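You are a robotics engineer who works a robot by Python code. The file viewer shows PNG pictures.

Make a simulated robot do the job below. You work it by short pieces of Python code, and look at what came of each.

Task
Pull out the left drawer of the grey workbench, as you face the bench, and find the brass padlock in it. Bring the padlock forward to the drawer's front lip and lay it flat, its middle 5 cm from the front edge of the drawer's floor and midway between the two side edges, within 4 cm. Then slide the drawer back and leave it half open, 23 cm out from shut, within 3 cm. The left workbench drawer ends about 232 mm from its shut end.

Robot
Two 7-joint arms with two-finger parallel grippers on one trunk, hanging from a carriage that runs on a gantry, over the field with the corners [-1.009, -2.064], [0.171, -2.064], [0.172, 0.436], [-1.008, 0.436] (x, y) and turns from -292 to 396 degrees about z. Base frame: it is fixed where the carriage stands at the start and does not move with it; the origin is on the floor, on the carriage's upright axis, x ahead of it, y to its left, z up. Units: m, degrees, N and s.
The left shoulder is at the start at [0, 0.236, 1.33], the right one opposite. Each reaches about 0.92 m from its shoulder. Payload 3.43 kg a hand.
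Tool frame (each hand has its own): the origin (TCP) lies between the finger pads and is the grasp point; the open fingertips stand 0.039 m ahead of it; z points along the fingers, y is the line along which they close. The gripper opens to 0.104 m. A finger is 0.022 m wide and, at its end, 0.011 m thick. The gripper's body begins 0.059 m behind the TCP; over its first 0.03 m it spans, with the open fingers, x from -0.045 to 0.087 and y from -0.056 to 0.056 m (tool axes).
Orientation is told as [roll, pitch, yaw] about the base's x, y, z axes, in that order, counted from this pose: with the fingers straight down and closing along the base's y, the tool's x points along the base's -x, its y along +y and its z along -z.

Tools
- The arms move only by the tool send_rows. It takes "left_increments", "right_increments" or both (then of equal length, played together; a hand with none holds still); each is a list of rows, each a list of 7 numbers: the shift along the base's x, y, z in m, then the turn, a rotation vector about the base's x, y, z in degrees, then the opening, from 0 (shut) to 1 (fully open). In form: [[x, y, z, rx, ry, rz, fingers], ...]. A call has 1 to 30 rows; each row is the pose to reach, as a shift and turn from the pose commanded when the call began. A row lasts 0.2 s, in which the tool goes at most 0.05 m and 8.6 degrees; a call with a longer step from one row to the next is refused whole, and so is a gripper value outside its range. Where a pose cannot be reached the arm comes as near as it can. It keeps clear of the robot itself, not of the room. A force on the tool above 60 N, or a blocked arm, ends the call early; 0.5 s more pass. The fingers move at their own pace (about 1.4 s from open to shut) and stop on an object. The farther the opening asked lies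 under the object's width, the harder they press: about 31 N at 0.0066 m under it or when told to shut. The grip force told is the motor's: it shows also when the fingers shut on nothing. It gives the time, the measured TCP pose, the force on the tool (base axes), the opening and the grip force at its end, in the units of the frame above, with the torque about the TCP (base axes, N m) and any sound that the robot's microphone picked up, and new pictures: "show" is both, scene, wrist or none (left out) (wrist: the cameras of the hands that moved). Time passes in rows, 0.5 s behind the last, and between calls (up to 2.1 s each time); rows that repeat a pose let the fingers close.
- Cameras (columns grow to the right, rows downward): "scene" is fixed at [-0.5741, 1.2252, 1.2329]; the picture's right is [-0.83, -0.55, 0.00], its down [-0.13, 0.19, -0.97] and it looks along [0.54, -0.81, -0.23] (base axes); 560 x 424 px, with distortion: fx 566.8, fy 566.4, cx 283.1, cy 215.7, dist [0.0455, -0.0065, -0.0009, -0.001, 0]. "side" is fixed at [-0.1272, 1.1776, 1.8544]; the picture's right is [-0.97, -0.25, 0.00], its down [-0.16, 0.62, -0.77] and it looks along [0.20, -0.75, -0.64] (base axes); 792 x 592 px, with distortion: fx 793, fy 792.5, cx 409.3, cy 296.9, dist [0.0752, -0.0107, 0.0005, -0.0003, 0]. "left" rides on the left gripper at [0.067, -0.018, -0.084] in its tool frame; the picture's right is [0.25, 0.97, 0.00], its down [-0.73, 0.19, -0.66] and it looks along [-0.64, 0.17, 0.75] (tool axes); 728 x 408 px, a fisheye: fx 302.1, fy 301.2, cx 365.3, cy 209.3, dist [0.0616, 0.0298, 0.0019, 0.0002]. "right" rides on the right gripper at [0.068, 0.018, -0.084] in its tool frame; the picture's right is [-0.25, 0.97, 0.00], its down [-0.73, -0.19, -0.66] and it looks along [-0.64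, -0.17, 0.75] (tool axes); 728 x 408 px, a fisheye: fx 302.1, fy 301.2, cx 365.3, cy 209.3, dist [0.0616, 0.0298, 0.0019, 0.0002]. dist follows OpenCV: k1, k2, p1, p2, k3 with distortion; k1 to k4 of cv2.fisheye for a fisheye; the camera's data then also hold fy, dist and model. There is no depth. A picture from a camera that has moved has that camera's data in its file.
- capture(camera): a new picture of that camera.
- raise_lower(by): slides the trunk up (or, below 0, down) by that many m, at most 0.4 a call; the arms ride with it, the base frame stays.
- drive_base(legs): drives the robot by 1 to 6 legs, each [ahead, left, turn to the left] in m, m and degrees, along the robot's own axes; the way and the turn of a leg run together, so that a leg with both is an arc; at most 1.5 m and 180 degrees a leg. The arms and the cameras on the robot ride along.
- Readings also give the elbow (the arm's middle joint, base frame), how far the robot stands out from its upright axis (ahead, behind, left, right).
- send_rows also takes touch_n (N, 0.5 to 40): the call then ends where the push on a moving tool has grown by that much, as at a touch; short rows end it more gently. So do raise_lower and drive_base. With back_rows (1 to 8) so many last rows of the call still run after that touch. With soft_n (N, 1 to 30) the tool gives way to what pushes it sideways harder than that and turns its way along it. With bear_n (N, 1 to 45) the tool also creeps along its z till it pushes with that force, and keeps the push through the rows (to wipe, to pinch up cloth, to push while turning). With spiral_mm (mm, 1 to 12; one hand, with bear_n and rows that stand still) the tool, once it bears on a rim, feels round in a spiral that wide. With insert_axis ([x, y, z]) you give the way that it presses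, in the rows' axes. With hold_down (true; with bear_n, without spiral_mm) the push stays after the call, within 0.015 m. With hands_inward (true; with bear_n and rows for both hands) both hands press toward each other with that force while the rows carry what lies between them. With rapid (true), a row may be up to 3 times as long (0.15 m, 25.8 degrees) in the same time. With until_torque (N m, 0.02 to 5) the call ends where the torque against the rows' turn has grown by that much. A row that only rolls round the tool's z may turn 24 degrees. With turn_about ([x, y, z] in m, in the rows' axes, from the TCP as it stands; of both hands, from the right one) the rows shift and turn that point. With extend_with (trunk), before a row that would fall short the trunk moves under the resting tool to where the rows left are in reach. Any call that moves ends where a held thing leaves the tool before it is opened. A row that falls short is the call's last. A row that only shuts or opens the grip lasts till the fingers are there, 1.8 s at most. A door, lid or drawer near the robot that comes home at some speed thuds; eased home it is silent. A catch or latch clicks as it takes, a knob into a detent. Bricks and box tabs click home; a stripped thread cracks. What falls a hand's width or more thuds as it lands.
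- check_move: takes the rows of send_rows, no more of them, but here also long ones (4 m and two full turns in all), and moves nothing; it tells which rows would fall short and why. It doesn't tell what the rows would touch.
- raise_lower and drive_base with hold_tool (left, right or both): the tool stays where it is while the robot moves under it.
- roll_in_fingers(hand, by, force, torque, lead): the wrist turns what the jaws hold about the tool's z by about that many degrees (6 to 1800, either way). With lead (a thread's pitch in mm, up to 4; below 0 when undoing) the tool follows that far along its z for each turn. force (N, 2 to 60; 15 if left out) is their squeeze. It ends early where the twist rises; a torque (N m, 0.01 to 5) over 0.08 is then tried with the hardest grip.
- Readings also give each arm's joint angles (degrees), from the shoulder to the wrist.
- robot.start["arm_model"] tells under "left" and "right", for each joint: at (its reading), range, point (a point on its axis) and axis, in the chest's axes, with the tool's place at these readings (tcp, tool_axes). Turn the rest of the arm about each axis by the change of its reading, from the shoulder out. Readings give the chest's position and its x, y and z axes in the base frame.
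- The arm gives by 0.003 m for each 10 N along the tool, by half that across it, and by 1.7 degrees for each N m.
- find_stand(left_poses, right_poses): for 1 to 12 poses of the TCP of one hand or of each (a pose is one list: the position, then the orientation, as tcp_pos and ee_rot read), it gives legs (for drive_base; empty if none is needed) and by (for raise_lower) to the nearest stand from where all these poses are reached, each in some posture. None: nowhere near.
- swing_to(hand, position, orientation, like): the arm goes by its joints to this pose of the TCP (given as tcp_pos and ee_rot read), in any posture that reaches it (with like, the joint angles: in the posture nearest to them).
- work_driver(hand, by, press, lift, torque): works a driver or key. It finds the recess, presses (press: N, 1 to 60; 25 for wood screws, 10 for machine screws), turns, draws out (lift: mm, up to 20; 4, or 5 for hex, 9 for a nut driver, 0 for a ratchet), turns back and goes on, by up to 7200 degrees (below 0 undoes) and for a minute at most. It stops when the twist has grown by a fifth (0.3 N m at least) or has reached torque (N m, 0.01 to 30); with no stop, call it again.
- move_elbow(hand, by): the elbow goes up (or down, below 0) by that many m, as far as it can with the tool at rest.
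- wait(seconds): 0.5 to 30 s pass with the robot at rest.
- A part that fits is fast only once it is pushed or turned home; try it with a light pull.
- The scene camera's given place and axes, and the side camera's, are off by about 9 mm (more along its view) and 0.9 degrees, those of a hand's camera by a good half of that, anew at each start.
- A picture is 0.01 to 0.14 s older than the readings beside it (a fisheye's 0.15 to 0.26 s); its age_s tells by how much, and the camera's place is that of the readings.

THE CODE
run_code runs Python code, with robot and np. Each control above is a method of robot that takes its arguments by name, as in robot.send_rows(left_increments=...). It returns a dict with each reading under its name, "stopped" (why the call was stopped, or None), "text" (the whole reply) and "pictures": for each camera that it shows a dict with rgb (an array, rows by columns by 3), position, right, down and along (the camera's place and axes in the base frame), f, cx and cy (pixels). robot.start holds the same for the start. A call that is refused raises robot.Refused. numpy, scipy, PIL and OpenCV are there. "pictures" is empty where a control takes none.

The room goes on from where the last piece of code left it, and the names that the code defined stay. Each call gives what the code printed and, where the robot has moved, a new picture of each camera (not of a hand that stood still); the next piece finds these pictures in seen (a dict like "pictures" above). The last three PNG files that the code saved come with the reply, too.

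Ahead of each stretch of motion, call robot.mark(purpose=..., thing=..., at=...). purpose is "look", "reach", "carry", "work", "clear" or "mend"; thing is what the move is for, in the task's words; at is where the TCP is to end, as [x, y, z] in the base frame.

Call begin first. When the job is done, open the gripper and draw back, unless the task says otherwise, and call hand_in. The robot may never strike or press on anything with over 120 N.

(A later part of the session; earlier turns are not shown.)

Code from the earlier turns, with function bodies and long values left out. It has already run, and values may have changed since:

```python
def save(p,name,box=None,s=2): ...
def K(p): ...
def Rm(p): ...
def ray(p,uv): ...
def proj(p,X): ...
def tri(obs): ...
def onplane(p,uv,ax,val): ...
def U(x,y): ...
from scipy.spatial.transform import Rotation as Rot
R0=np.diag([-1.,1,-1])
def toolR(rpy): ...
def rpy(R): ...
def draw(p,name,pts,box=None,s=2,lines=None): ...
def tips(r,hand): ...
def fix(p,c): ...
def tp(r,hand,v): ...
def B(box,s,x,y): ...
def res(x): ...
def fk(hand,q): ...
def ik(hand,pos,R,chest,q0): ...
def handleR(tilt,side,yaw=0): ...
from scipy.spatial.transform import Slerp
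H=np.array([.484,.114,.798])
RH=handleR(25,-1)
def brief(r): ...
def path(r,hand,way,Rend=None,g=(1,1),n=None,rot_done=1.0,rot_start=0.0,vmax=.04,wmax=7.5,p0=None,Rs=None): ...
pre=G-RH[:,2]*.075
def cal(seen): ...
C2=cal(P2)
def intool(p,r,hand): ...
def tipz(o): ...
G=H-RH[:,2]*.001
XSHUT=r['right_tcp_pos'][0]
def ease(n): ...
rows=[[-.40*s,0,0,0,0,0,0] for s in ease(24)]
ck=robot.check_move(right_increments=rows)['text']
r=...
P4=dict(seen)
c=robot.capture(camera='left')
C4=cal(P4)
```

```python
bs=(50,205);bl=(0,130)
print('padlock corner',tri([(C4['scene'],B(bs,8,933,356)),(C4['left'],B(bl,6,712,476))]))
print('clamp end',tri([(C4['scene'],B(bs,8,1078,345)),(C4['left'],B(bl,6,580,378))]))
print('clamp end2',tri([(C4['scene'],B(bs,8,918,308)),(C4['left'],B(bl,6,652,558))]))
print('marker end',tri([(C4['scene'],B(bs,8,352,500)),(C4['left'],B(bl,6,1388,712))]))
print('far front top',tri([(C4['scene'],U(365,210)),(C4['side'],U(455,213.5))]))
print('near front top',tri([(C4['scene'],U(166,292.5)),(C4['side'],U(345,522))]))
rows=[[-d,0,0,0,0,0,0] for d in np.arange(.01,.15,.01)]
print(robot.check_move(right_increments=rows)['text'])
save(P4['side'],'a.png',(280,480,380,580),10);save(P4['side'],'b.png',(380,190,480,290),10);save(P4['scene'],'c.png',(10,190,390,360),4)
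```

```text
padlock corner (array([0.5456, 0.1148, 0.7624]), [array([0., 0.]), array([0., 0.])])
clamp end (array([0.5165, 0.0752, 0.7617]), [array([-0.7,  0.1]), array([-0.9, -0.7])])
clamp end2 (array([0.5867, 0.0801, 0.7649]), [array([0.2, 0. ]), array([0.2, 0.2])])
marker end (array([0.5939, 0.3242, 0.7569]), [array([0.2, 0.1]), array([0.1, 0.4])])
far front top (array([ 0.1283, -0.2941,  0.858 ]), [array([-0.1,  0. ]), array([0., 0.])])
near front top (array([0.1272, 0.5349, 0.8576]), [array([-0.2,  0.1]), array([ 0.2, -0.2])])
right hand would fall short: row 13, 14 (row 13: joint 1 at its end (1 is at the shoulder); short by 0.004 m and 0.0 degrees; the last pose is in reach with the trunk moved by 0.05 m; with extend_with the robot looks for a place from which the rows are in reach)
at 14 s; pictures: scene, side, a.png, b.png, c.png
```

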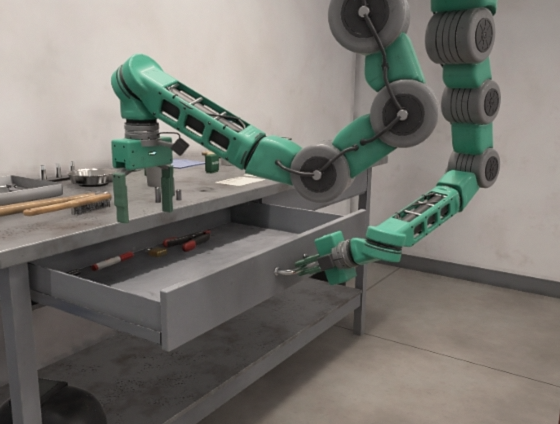

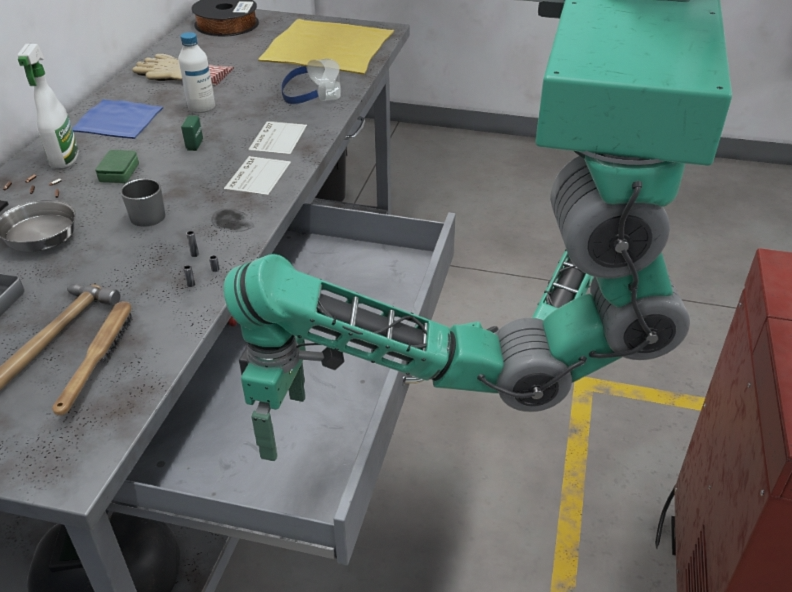

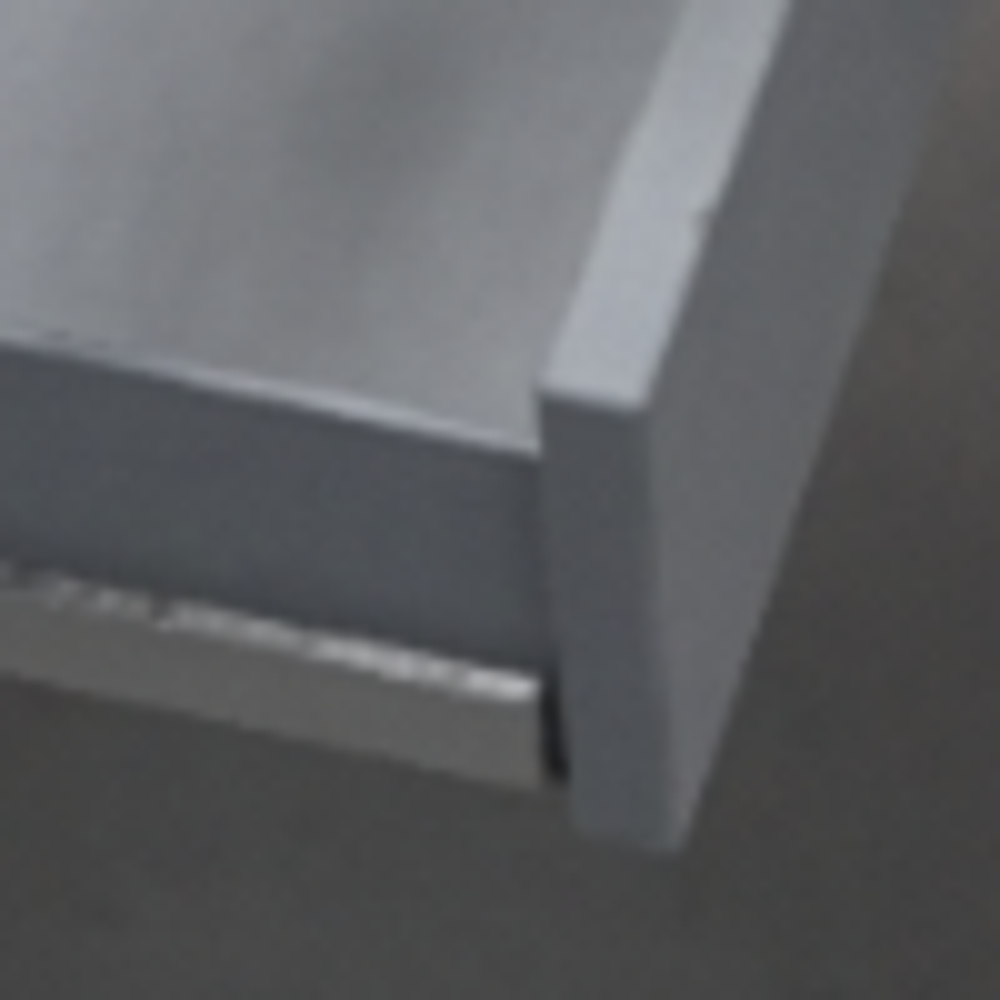

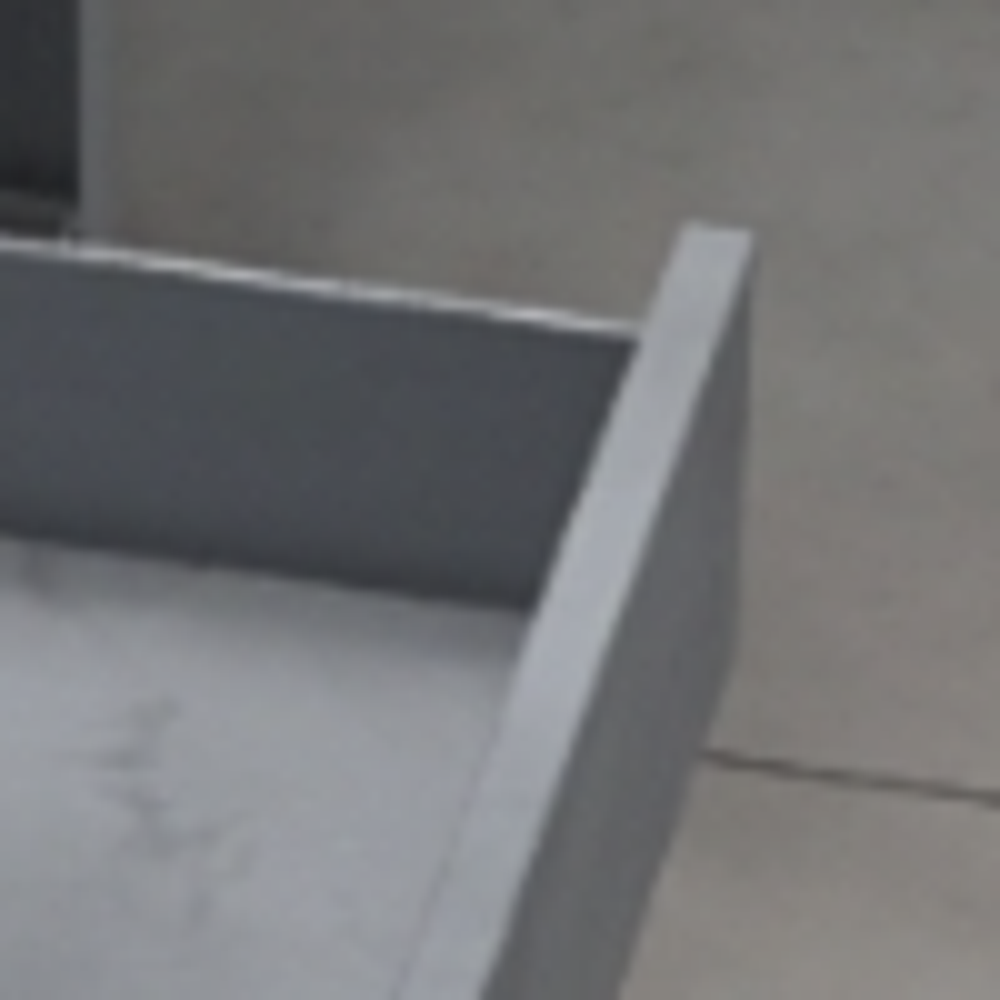

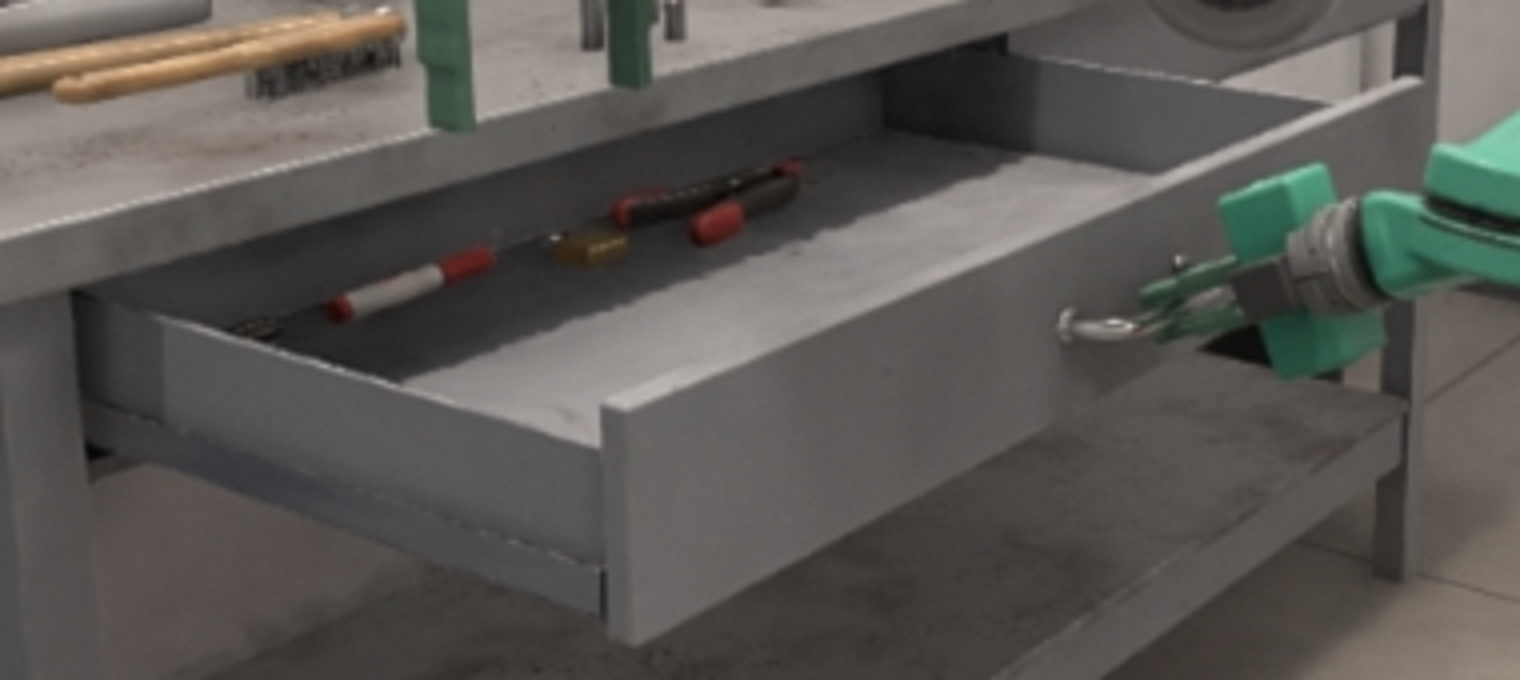

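```python
robot.mark(purpose='work',thing='left drawer of the workbench',at=[XSHUT-.464,.115,.80])
rows=[[-d,0,0,0,0,0,0] for d in np.arange(.005,.1001,.005)]
r=robot.send_rows(right_increments=rows,touch_n=7);brief(r);print('out',XSHUT-r['right_tcp_pos'][0])
```

```text
stopped stopped in row 16 (right hand): the force on the tool changed by as much as was asked; the commanded pose now lies on the row's line, as far along as the tool got
time_s 18.1
left_tcp_pos [0.2312, 0.4772, 1.0111]
left_ee_rot [0.0, -0.1, 0.0]
left_force [-0.5, -0.8, -0.4]
left_moment [-0.02, 0.01, -0.01]
left_opening 0.1041
left_finger_force 0.0
left_joint angles [16.8, -23.6, 63.3, 78.3, 105.8, 163.9, 89.1]
left_elbow [-0.1038, 0.3795, 1.0816]
right_tcp_pos [0.0175, 0.1139, 0.7994]
right_ee_rot [-65.3, -0.5, 89.7]
right_force [5.4, 0.7, 2.7]
right_moment [0.15, -0.01, -0.16]
right_opening 0.0115
right_finger_force 30.6
right_joint angles [-92.1, -28.3, -0.4, 102.9, 82.2, 103.1, 163.6]
right_elbow [-0.1648, -0.2367, 1.0298]
right joints allow a turn about the tool's z of [10.0, -340.0]
trunk travel left (down, up) [-0.344, 0.296]
robot x, y, heading [-0.1717, 0.121, -0.0]
stands out [0.449, 0.146, 0.423, 0.421]
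chest position [-0.1685, 0.1199, 1.3303]
stopped in row 16 (right hand) the force on the tool changed by as much as was asked; the commanded pose now lies on the row's line, as far along as the tool got
out 0.46509999999999996
at 18 s; pictures: scene, right, side
```

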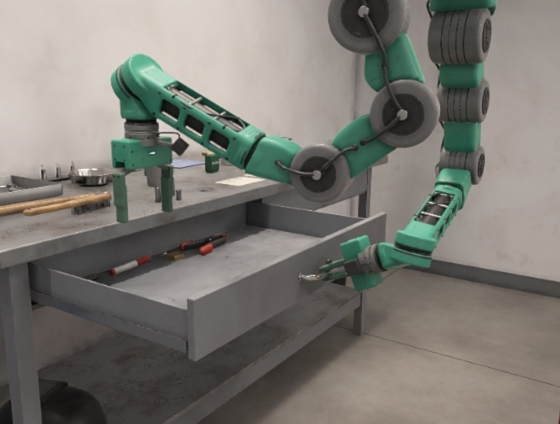

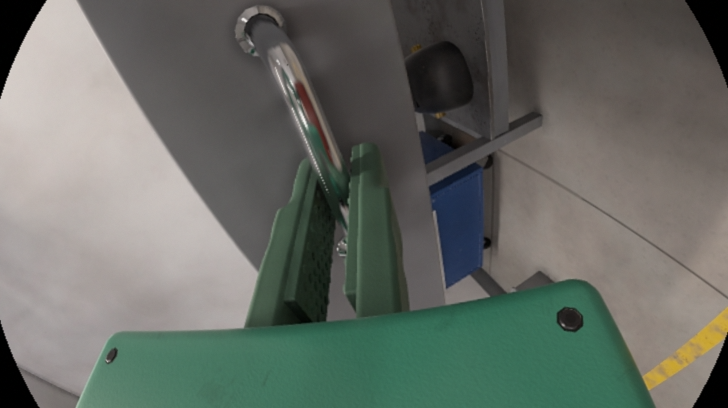

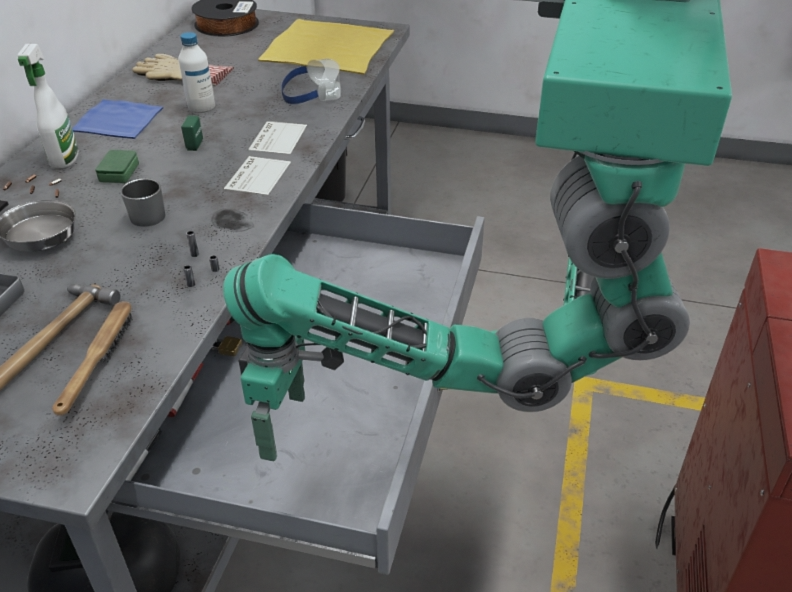

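```python
P5=dict(seen);r5=r
c=robot.capture(camera='left');P5['left']=c['pictures']['left'];C5=cal(P5)
def bright(p,g=.6):
    q=dict(p);q['rgb']=(255*(np.asarray(p['rgb'])/255.)**g).astype(np.uint8);return q
save(bright(P5['scene']),'a.png',(140,230,220,275),16);save(bright(P5['side']),'b.png',(195,315,255,375),16);save(bright(P5['left']),'c.png',(60,165,160,235),12)
```

```text
at 18 s; pictures: a.png, b.png, c.png
```

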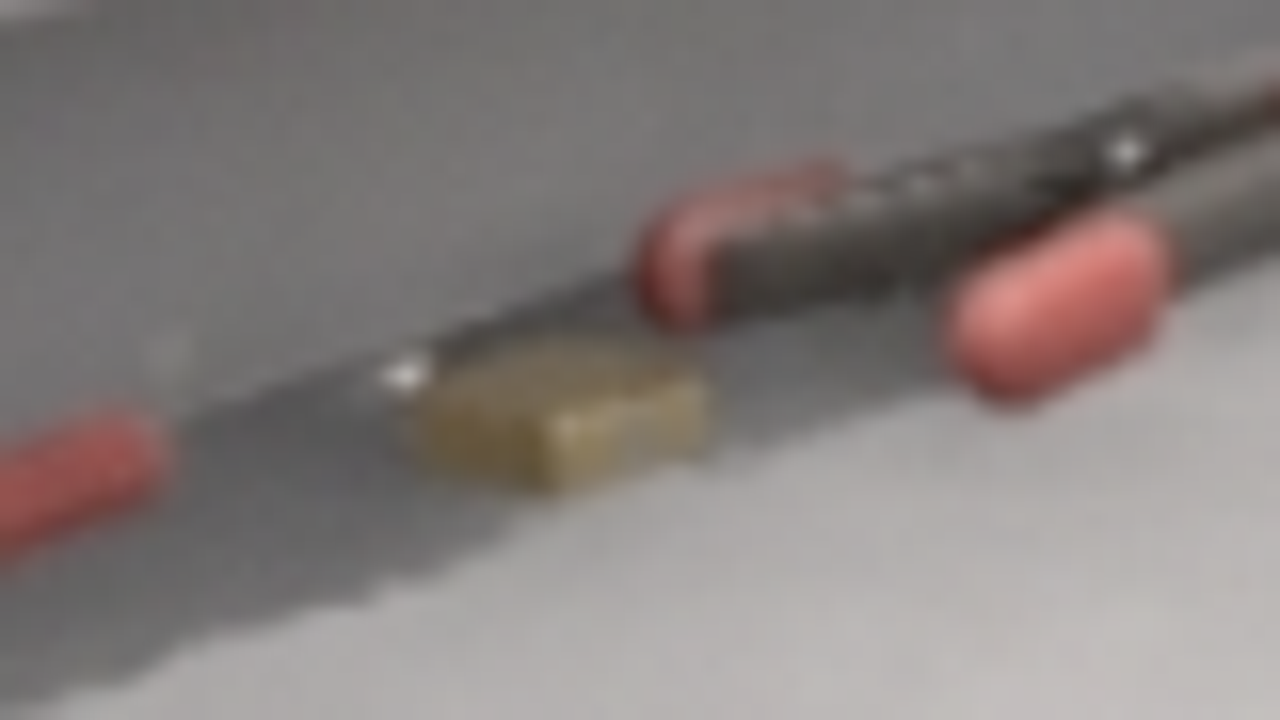

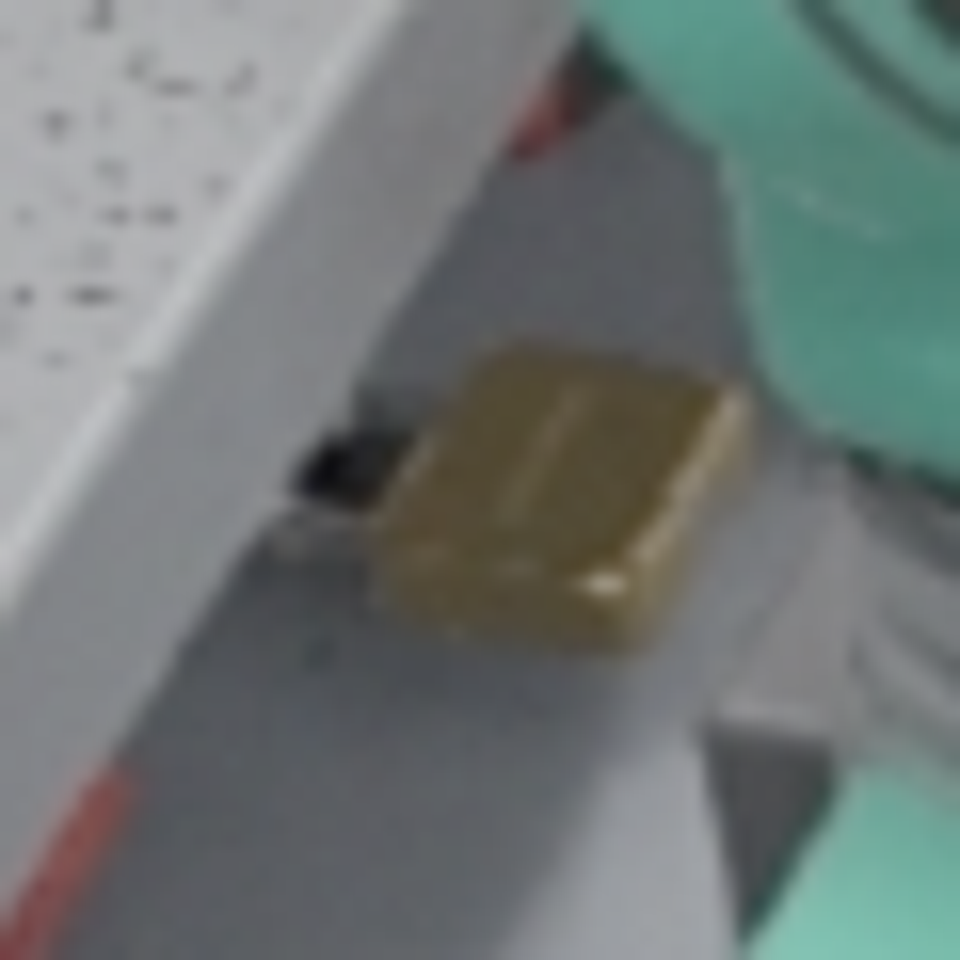

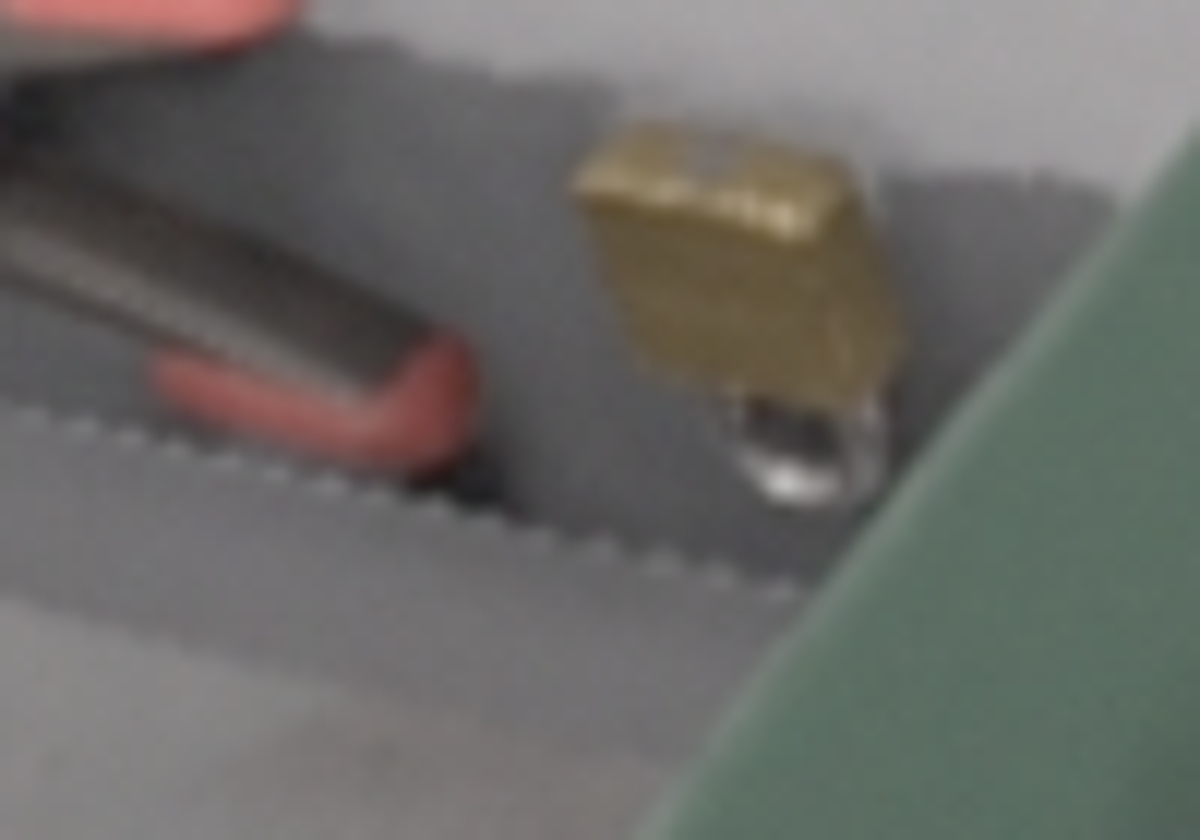

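```python
a=lambda x,y:(C5['scene'],B((140,230),16,x,y));b=lambda x,y:(C5['side'],B((195,315),16,x,y));c_=lambda x,y:(C5['left'],B((60,165),12,x,y))
print('front +y top',tri([a(553,420),b(628,588),c_(808,232)]))
print('front -y top',tri([a(708,376),b(745,380),c_(570,187)]))
print('back +y top',tri([a(412,392),b(362,540),c_(848,425)]))
print('back -y top',tri([a(560,345),b(500,338),c_(640,368)]))
print('front +y bot',tri([a(555,495),b(635,658),c_(850,158)]))
print('clamp rear',tri([a(665,270),c_(465,390)]))
print('shackle end',onplane(*c_(830,503),2,.756))
print('front panel',[onplane(C5['side'],U(*uv),2,.858) for uv in[(377.5,528),(388.5,530),(478,216),(485,217)]])
save(P5['scene'],'a.png',(280,160,500,320),7);save(P5['scene'],'b.png',(90,40,310,240),6);save(P5['side'],'c.png',(210,240,450,470),5)
```

```text
front +y top (array([0.4822, 0.1511, 0.763 ]), [array([-0.5,  0.1]), array([0.1, 0.3]), array([-1. , -0.3])])
front -y top (array([0.4856, 0.109 , 0.7597]), [array([-0.3,  0. ]), array([-0.1,  0.2]), array([-0.7, -0.4])])
back +y top (array([0.5197, 0.1463, 0.76  ]), [array([-0.5,  0.1]), array([ 0.3, -0.2]), array([-0.2, -0.2])])
back -y top (array([0.5184, 0.11  , 0.7599]), [array([-0., -0.]), array([-0.2,  0.6]), array([-0.7,  0.1])])
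front +y bot (array([0.4836, 0.1485, 0.7481]), [array([-0.2,  0.3]), array([0.6, 0.4]), array([-0.6,  0.8])])
clamp rear (array([0.5223, 0.0816, 0.766 ]), [array([-0.6,  0. ]), array([-0.8, -0.6])])
shackle end [0.5412 0.1348 0.756 ]
front panel [array([0.0785, 0.5342, 0.858 ]), array([0.0622, 0.5337, 0.858 ]), array([ 0.0764, -0.2961,  0.858 ]), array([ 0.0606, -0.2958,  0.858 ])]
at 18 s; pictures: a.png, b.png, c.png
```

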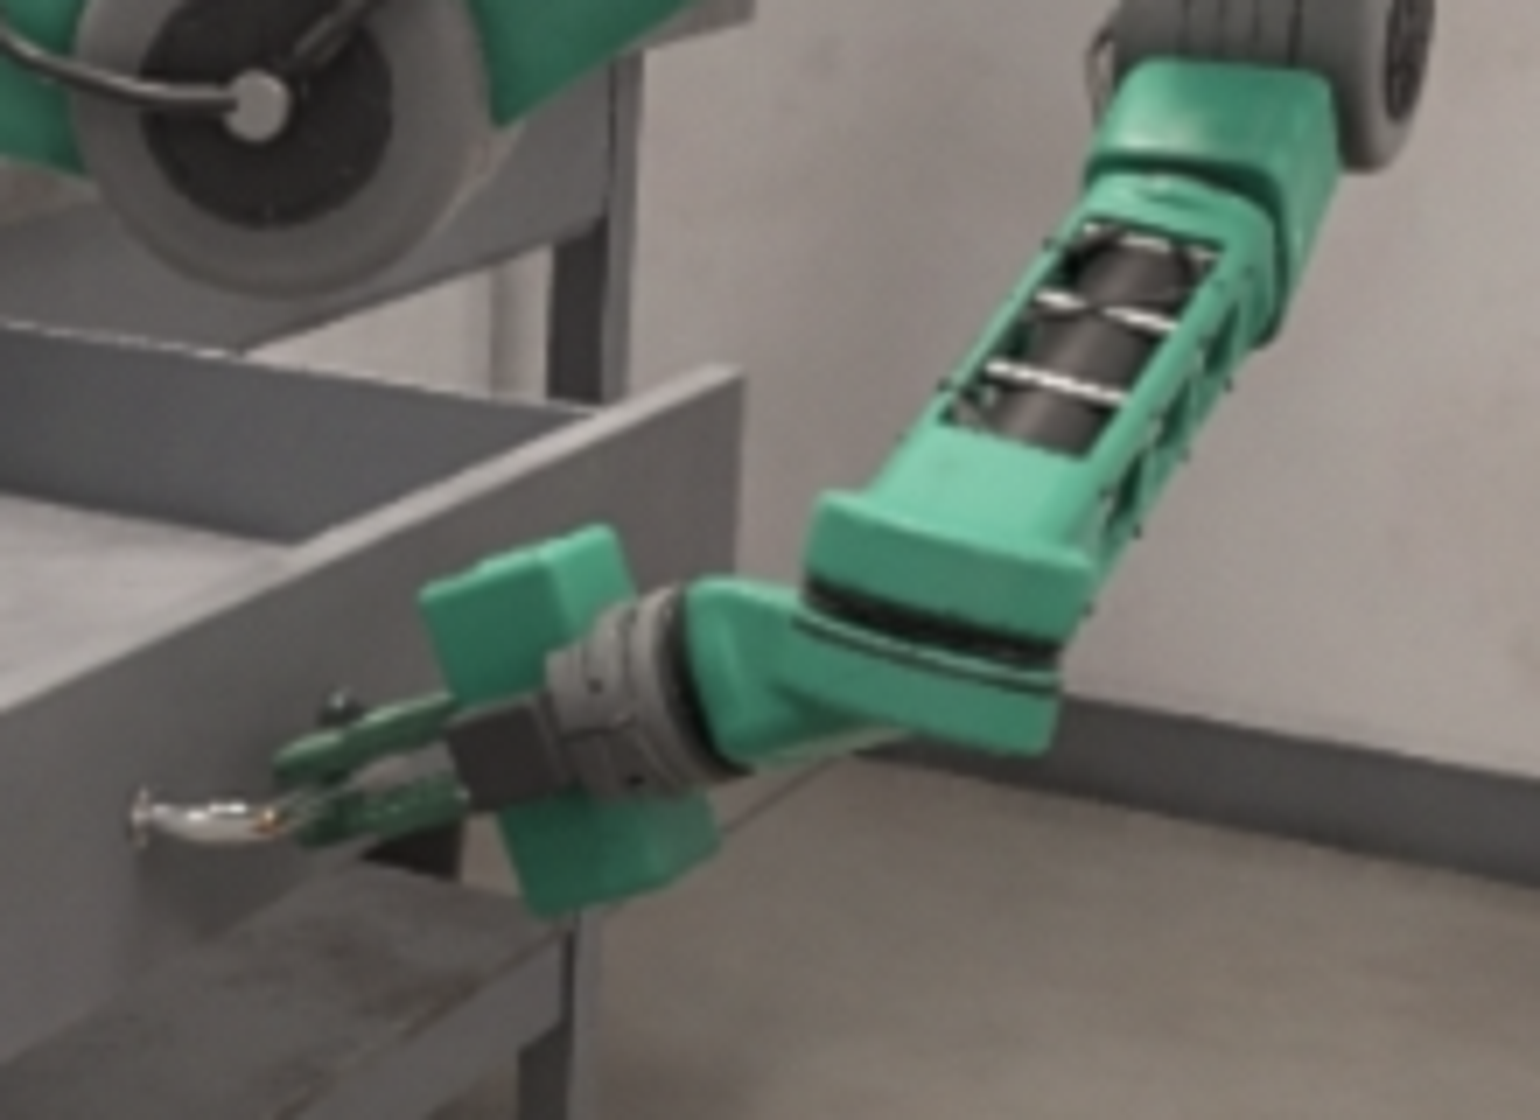

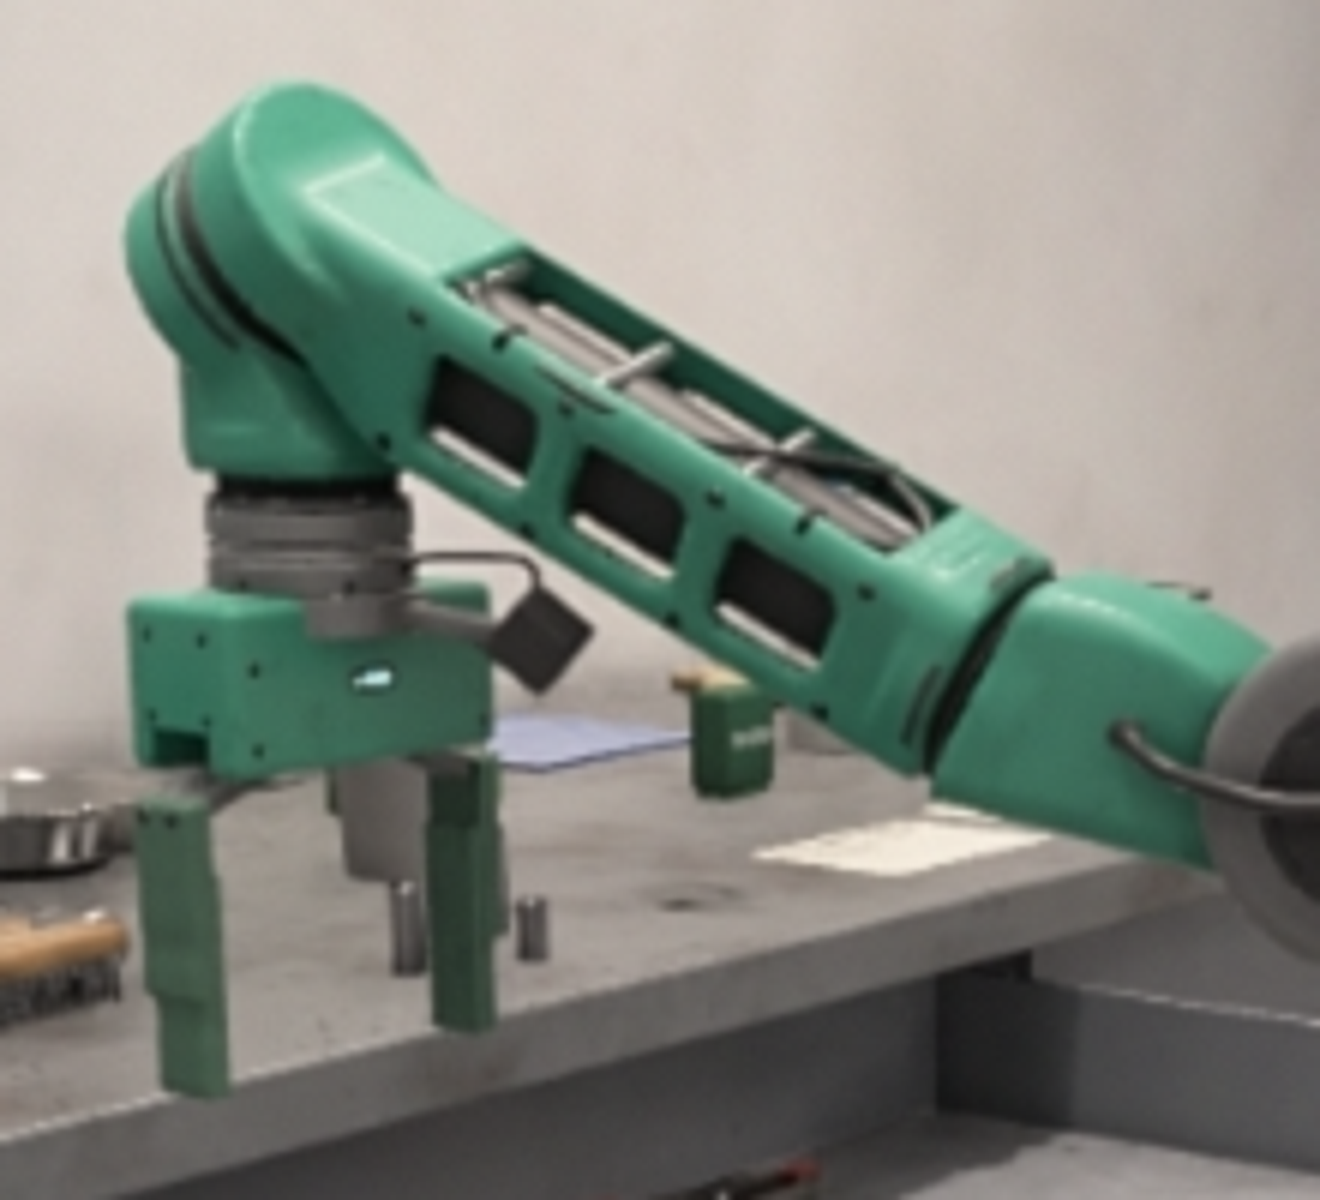

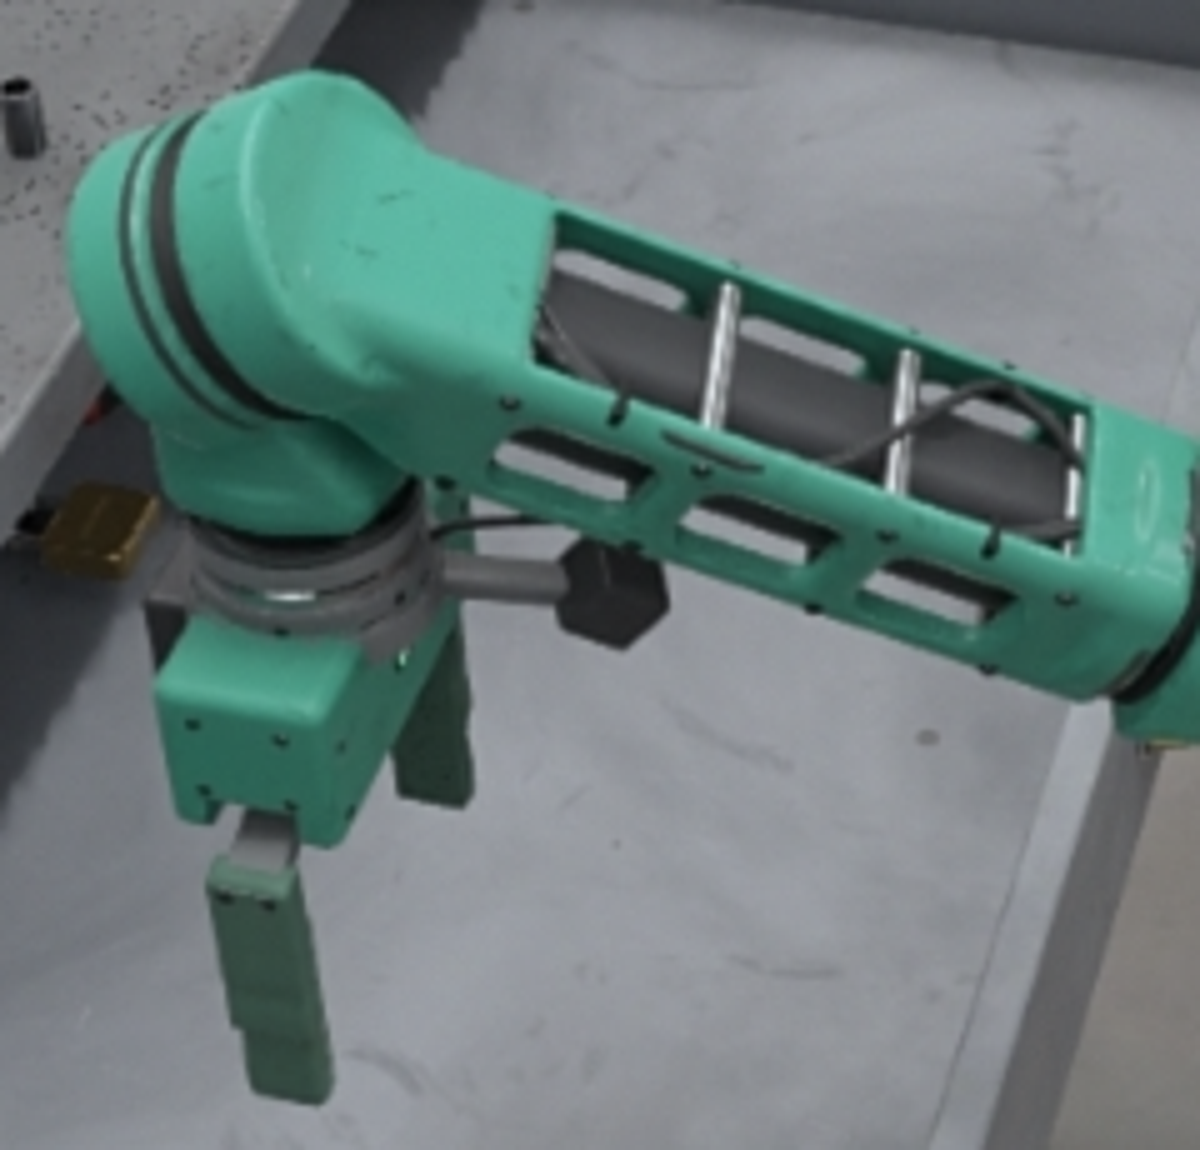

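```python
print('lower edge',[onplane(C2['right'],B((180,0),4,*xy),0,.472) for xy in[(0,55),(180,400),(340,720)]],[onplane(C5['left'],B((60,165),12,*xy),0,.472) for xy in[(30,410),(770,592)]])
RG=toolR([0,-50,0]);print(RG)
tipc=np.array([.503,.129,.760]);GL=tipc-RG[:,2]*tipz(.04);preL=GL+[-.07,0,.04];print(GL,preL)
RP=Rot.from_euler('z',-102,degrees=True).as_matrix()@RG
PL=np.array([.134,.145,GL[2]])
chest=np.array(r['chest position']);q=np.array(r['left_joint angles'])
seq=[(np.array(r['left_tcp_pos']),R0),(preL,RG),(GL,RG),(GL+[-.09,0,.04],RG),(PL+[.05,0,.04],RP),(PL,RP)]
for (p0,Ra),(p1,Rb) in zip(seq,seq[1:]):
    sl=Slerp([0,1],Rot.from_matrix([Ra,Rb]))
    for s in np.linspace(0,1,5)[1:]:
        q,e=ik('left',p0+(p1-p0)*s,sl(s).as_matrix(),chest,q);f=fk('left',q)[2]+chest;print(np.round(q),round(e,1),f[3],f[5])
    print()
p0=seq[0][0]
print(robot.check_move(left_increments=[list(p-p0)+list(np.degrees(Rot.from_matrix(R@R0.T).as_rotvec()))+[.56] for p,R in seq[1:]])['text'])
```

```text
lower edge [array([0.472 , 0.0319, 0.8641]), array([0.472 , 0.0784, 0.8631]), array([0.472 , 0.1299, 0.8645])] [array([0.472 , 0.0822, 0.8321]), array([0.472 , 0.196 , 0.8336])]
[[-0.6428  0.      0.766 ]
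 [ 0.      1.      0.    ]
 [-0.766   0.     -0.6428]]
[0.4854 0.129  0.7748] [0.4154 0.129  0.8148]
[  5. -21.  45.  91. 135. 128. 129.] 0.0 [-0.1252  0.3596  1.0469] [0.2308 0.3901 1.1714]
[ -7. -18.  35.  90. 147.  99. 157.] 0.0 [-0.1352  0.3515  1.0326] [0.2327 0.3031 1.1074]
[-17.  10. -13. 104. 149.  79. 172.] 22.4 [-0.1145  0.3398  1.0074] [0.2464 0.2322 1.0445]
[-18.  16. -13.  87. 164.  53. 172.] 89.1 [-0.0807  0.3266  1.0159] [0.2768 0.2074 0.9805]

[-18.  20. -13.  82. 164.  51. 172.] 89.6 [-0.0641  0.3217  1.0215] [0.2928 0.205  0.9747]
[-18.  23. -13.  77. 164.  50. 172.] 91.0 [-0.0476  0.3171  1.0281] [0.3084 0.2029 0.9694]
[-17.  26. -13.  72. 164.  48. 172.] 93.3 [-0.0313  0.3127  1.0358] [0.3233 0.2012 0.9647]
[-17.  29. -13.  67. 164.  46. 172.] 96.7 [-0.0154  0.3087  1.0444] [0.3372 0.1999 0.9605]

[-18.  25. -13.  73. 164.  48. 172.] 93.3 [-0.0356  0.3138  1.0337] [0.3191 0.2016 0.9641]
[-18.  21. -13.  79. 164.  50. 172.] 91.3 [-0.0563  0.3195  1.0245] [0.2997 0.204  0.9685]
[-18.  17. -13.  85. 164.  52. 172.] 90.6 [-0.0772  0.3255  1.017 ] [0.2795 0.2069 0.9737]
[-19.  13. -13.  91. 164.  53. 172.] 90.9 [-0.0981  0.3318  1.0111] [0.2589 0.2101 0.9796]

[-25.   3. -13.  98. 164.  45. 171.] 16.5 [-0.1515  0.3479  1.0031] [0.188  0.1879 0.955 ]
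[-30.  -3. -13. 109. 164.  58. 150.] 97.7 [-0.1843  0.3649  1.003 ] [0.1438 0.1774 0.9836]
[-18.   5. -13. 113. 164. 112.  88.] 145.7 [-0.1413  0.3468  1.0038] [0.2133 0.2293 1.0638]
[ -6.   9. -13. 101. 164. 145.  31.] 97.2 [-0.1201  0.3512  1.0062] [0.2565 0.3147 1.0091]

[ -5.   7. -13. 101. 164. 144.  30.] 100.9 [-0.1297  0.3522  1.0049] [0.247  0.3169 1.0002]
[ -5.   5. -13. 102. 164. 144.  29.] 104.8 [-0.1391  0.3532  1.0039] [0.2376 0.3195 0.9913]
[ -5.   4. -13. 102. 164. 144.  28.] 108.8 [-0.1483  0.3541  1.0032] [0.2282 0.3225 0.9822]
[ -4.   2. -13. 102. 164. 143.  27.] 113.0 [-0.1573  0.355   1.0027] [0.2188 0.326  0.9729]

left hand would fall short: row 1, 2, 3, 4, 5 (row 1: joint 7 at its end (1 is at the shoulder); short by 0.142 m and 16.0 degrees; another posture of the arm reaches the last pose; with extend_with the robot looks for a place from which the rows are in reach)
at 18 s; pictures: scene, side
```

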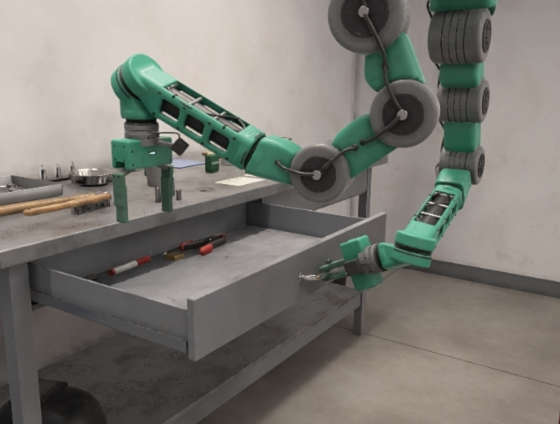

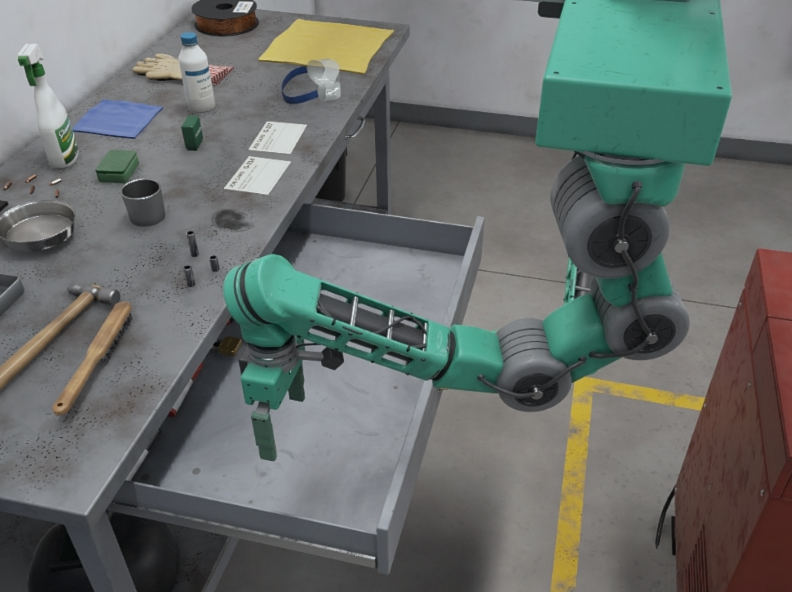

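```python
qL=np.array(r['left_joint angles'])
def run(seq,q,n=4,pr=True):
    out=[]
    for (p0,Ra),(p1,Rb) in zip(seq,seq[1:]):
        sl=Slerp([0,1],Rot.from_matrix([Ra,Rb]))
        for s in np.linspace(0,1,n+1)[1:]:
            q,e=ik('left',p0+(p1-p0)*s,sl(s).as_matrix(),chest,q);f=fk('left',q)[2]+chest;out.append(q)
            if pr: print(np.round(q),round(e,1),f[3],f[5])
        if pr: print()
    return out
sw=GL+[-.11,0,.08]
qs,e=ik('left',sw,RG,chest,np.array([-28,0,20,60,0,-40,40.]));print(qs,e)
run([(sw,RG)]+seq[2:],qs)
for s in np.linspace(0,1,11):
    p,R,f=fk('left',qL+(qs-qL)*s);print(round(s,1),p+chest,'tip',p+chest+R[:,2]*.039,'wrist',f[5]+chest)
```

```text
[-30.8537  -7.2164  25.2146  72.382  -15.9257 -57.472   57.9736] 0.0013569514840801726
[-29.  -1.  22.  65. -18. -53.  57.] 0.0 [-0.0879  0.311   1.0317] [0.2386 0.129  0.9727]
[-28.   7.  18.  57. -20. -47.  57.] 0.0 [-0.0605  0.2995  1.0391] [0.2661 0.129  0.9527]
[-26.  16.  13.  48. -25. -42.  58.] 0.0 [-0.0289  0.2873  1.0515] [0.2936 0.129  0.9327]
[-25.  28.   5.  37. -32. -34.  62.] 0.0 [0.0103 0.273  1.0736] [0.3211 0.129  0.9127]

[-26.  19.  10.  46. -27. -39.  59.] 0.0 [-0.0204  0.2839  1.0548] [0.2986 0.129  0.9227]
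[-27.  12.  14.  53. -24. -43.  58.] 0.0 [-0.0465  0.2936  1.0425] [0.2761 0.129  0.9327]
[-28.   6.  17.  59. -22. -47.  58.] 0.0 [-0.0699  0.3029  1.0339] [0.2536 0.129  0.9427]
[-30.   0.  19.  65. -20. -50.  59.] 0.0 [-0.0914  0.3121  1.0279] [0.2311 0.129  0.9527]

[-23. -13.  19.  80.  14. -42.   6.] 0.0 [-0.1498  0.348   1.0161] [0.1942 0.2037 0.9527]
[-14. -16.  17.  86.  52. -57. -37.] 0.0 [-0.1754  0.3576  1.0137] [0.1863 0.2647 0.9527]
[ -9. -16.  17.  85.  73. -84. -54.] 0.0 [-0.1708  0.3562  1.0138] [0.1985 0.3008 0.9527]
[  -7.  -13.   18.   81.   86. -111.  -60.] 0.0 [-0.152   0.3537  1.0152] [0.2182 0.3057 0.9527]

[  -8.  -15.   18.   82.   85. -109.  -62.] 0.0 [-0.1626  0.355   1.0143] [0.2057 0.3057 0.9427]
[  -8.  -16.   17.   82.   84. -108.  -63.] 0.0 [-0.173   0.3565  1.0138] [0.1932 0.3057 0.9327]
[  -8.  -18.   16.   83.   84. -106.  -65.] 0.0 [-0.183   0.3579  1.0136] [0.1807 0.3057 0.9227]
[  -8.  -19.   16.   84.   83. -104.  -67.] 0.0 [-0.1926  0.3594  1.0136] [0.1682 0.3057 0.9127]

0.0 [0.231  0.4763 1.0108] tip [0.231  0.4763 0.9718] wrist [0.2312 0.4764 1.2253]
0.1 [0.2326 0.5479 1.0143] tip [0.2301 0.5667 0.9802] wrist [0.2466 0.4442 1.2016]
0.2 [0.2548 0.5915 1.0632] tip [0.2542 0.6245 1.0424] wrist [0.2584 0.4102 1.1778]
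0.3 [0.2991 0.5858 1.134 ] tip [0.3051 0.6242 1.1303] wrist [0.2664 0.3748 1.1541]
0.4 [0.3566 0.5238 1.1955] tip [0.3722 0.5575 1.2073] wrist [0.2704 0.3384 1.1304]
0.5 [0.4116 0.4167 1.2202] tip [0.4372 0.4376 1.2408] wrist [0.2704 0.3017 1.1068]
0.6 [0.4486 0.2914 1.1933] tip [0.4818 0.2962 1.2133] wrist [0.2663 0.265  1.0835]
0.7 [0.459  0.1809 1.1186] tip [0.4955 0.1722 1.1292] wrist [0.2582 0.2289 1.0603]
0.8 [0.4437 0.1127 1.017 ] tip [0.4796 0.098  1.0132] wrist [0.2462 0.1939 1.0374]
0.9 [0.412  0.0984 0.9191] tip [0.445  0.0871 0.9017] wrist [0.2304 0.1604 1.0149]
1.0 [0.3754 0.129  0.8548] tip [0.4053 0.129  0.8297] wrist [0.2111 0.129  0.9927]
at 18 s; pictures: none, as the robot has not moved
```

```python
hp=np.array([[x,y,z] for x,y,z in[(.011,.063,.039),(-.011,.063,.039),(.011,-.063,.039),(-.011,-.063,.039),(.092,-.018,-.09),(-.045,0,-.059),(0,.07,-.059),(0,-.07,-.059)]])
def swingcheck(pe,Re):
    qe,e=ik('left',np.array(pe),Re,chest,np.array([-15,-15,30,78,10,-50,30.]))
    a=fk('left',qL)[0]+chest;d=(pe-a)/np.linalg.norm(pe-a);dev=0;cl=9
    for s in np.linspace(0,1,41):
        p,R,f=fk('left',qL+(qe-qL)*s);p=p+chest;v=p-a;dev=max(dev,np.linalg.norm(v-d*(v@d)))
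        X=p+hp@R.T;cl=min(cl,np.hypot(np.maximum(.472-X[:,0],0),np.maximum(X[:,2]-.897,0)).min())
    print(pe,np.round(rpy(Re)),np.round(qe),round(e,1),'dev',round(dev,3),'clear',round(cl,3));return qe
for pe in([.32,.30,.915],[.33,.22,.90],[.35,.2,.93],[.36,.2,.96]):
    for o in([0,-50,0],[0,-65,-20],[0,-70,-35],[20,-70,-45],[-20,-70,-10]):
        swingcheck(np.array(pe),toolR(o))
```

```text
[0.32  0.3   0.915] [  0. -50.   0.] [-10. -33.  34.  98.   6. -58.  28.] 0.0 dev 0.259 clear 0.085
[0.32  0.3   0.915] [  0. -65. -20.] [  2. -31.  22. 102.  47. -41. -30.] 0.0 dev 0.178 clear 0.085
[0.32  0.3   0.915] [ -0. -70. -35.] [ 10. -25.  19.  97.  77. -58. -55.] 0.0 dev 0.182 clear 0.069
[0.32  0.3   0.915] [ 20. -70. -45.] [  5. -28.  15. 102.  65. -39. -57.] 0.0 dev 0.158 clear 0.082
[0.32  0.3   0.915] [-20. -70. -10.] [  9. -26.  18.  99.  75. -51. -48.] 0.0 dev 0.172 clear 0.071
[0.33 0.22 0.9 ] [  0. -50.   0.] [-22. -26.  32.  91.  -6. -60.  45.] 0.0 dev 0.283 clear 0.068
[0.33 0.22 0.9 ] [  0. -65. -20.] [-12. -29.  25.  95.  23. -31.  -9.] 0.0 dev 0.202 clear 0.069
[0.33 0.22 0.9 ] [ -0. -70. -35.] [ -3. -22.  16.  95.  67. -42. -51.] 0.0 dev 0.179 clear 0.053
[0.33 0.22 0.9 ] [ 20. -70. -45.] [-10. -25.  15.  98.  45. -25. -41.] 0.0 dev 0.168 clear 0.068
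[0.33 0.22 0.9 ] [-20. -70. -10.] [ -5. -23.  15.  96.  63. -35. -43.] 0.0 dev 0.17 clear 0.056
[0.35 0.2  0.93] [  0. -50.   0.] [-24. -22.  35.  89.  -4. -65.  46.] 0.0 dev 0.299 clear 0.068
[0.35 0.2  0.93] [  0. -65. -20.] [-15. -27.  28.  94.  18. -35.  -1.] 0.0 dev 0.232 clear 0.066
[0.35 0.2  0.93] [ -0. -70. -35.] [ -6. -20.  19.  95.  60. -43. -42.] 0.0 dev 0.203 clear 0.054
[0.35 0.2  0.93] [ 20. -70. -45.] [-12. -24.  21.  96.  34. -28. -29.] 0.0 dev 0.2 clear 0.065
[0.35 0.2  0.93] [-20. -70. -10.] [ -8. -22.  19.  96.  54. -36. -32.] 0.0 dev 0.196 clear 0.057
[0.36 0.2  0.96] [  0. -50.   0.] [-23. -21.  37.  89.  -1. -70.  45.] 0.0 dev 0.309 clear 0.078
[0.36 0.2  0.96] [  0. -65. -20.] [-14. -26.  30.  95.  19. -40.   1.] 0.0 dev 0.249 clear 0.072
[0.36 0.2  0.96] [ -0. -70. -35.] [ -6. -20.  22.  96.  57. -46. -36.] 0.0 dev 0.223 clear 0.063
[0.36 0.2  0.96] [ 20. -70. -45.] [-12. -24.  24.  97.  32. -33. -24.] 0.0 dev 0.221 clear 0.071
[0.36 0.2  0.96] [-20. -70. -10.] [ -8. -22.  22.  96.  51. -40. -26.] 0.0 dev 0.216 clear 0.063
at 18 s; pictures: none, as the robot has not moved
```

```python
pe=np.array([.31,.28,.895]);oe=[0,-60,-15]
qe=swingcheck(pe,toolR(oe))
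tr=np.array([fk('left',qL+(qe-qL)*s)[0]+chest for s in np.linspace(0,1,11)]);print(tr)
robot.mark(purpose='reach',thing='brass padlock',at=GL.tolist())
try:
    r=robot.swing_to(hand='left',position=pe.tolist(),orientation=oe,like=qe.tolist());brief(r)
except robot.Refused as ex: print('refused',ex)
```

```text
[0.31  0.28  0.895] [  0. -60. -15.] [ -5. -34.  26. 100.  25. -38.  -8.] 0.0 dev 0.191 clear 0.086
[[0.231  0.4763 1.0108]
 [0.2172 0.5453 1.0032]
 [0.2163 0.5995 1.0281]
 [0.2322 0.6261 1.0731]
 [0.2637 0.6182 1.1216]
 [0.3044 0.576  1.1557]
 [0.3442 0.5076 1.1615]
 [0.3717 0.4274 1.132 ]
 [0.3775 0.3528 1.0696]
 [0.3566 0.3    0.9849]
 [0.31   0.28   0.895 ]]
stopped None
time_s 23.9
left_tcp_pos [0.3102, 0.2814, 0.8943]
left_ee_rot [0.3, -60.0, -15.1]
left_force [0.1, 1.1, -0.7]
left_moment [-0.02, 0.0, -0.02]
left_opening 0.1041
left_finger_force 0.0
left_joint angles [-5.4, -35.7, 28.8, 97.8, 24.8, -37.4, -8.2]
left_elbow [-0.2445, 0.3637, 1.0289]
right_tcp_pos [0.0175, 0.1139, 0.7994]
right_ee_rot [-65.3, -0.5, 89.7]
right_force [5.1, -1.2, 3.5]
right_moment [0.12, -0.03, -0.15]
right_opening 0.0115
right_finger_force 31.0
right_joint angles [-92.1, -32.9, 8.5, 98.2, 82.3, 102.9, 164.1]
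right_elbow [-0.1676, -0.2345, 1.0315]
trunk travel left (down, up) [-0.344, 0.296]
robot x, y, heading [-0.1716, 0.1209, -0.0]
stands out [0.534, 0.17, 0.313, 0.42]
chest position [-0.1701, 0.121, 1.3297]
at 24 s; pictures: scene, left, side
```

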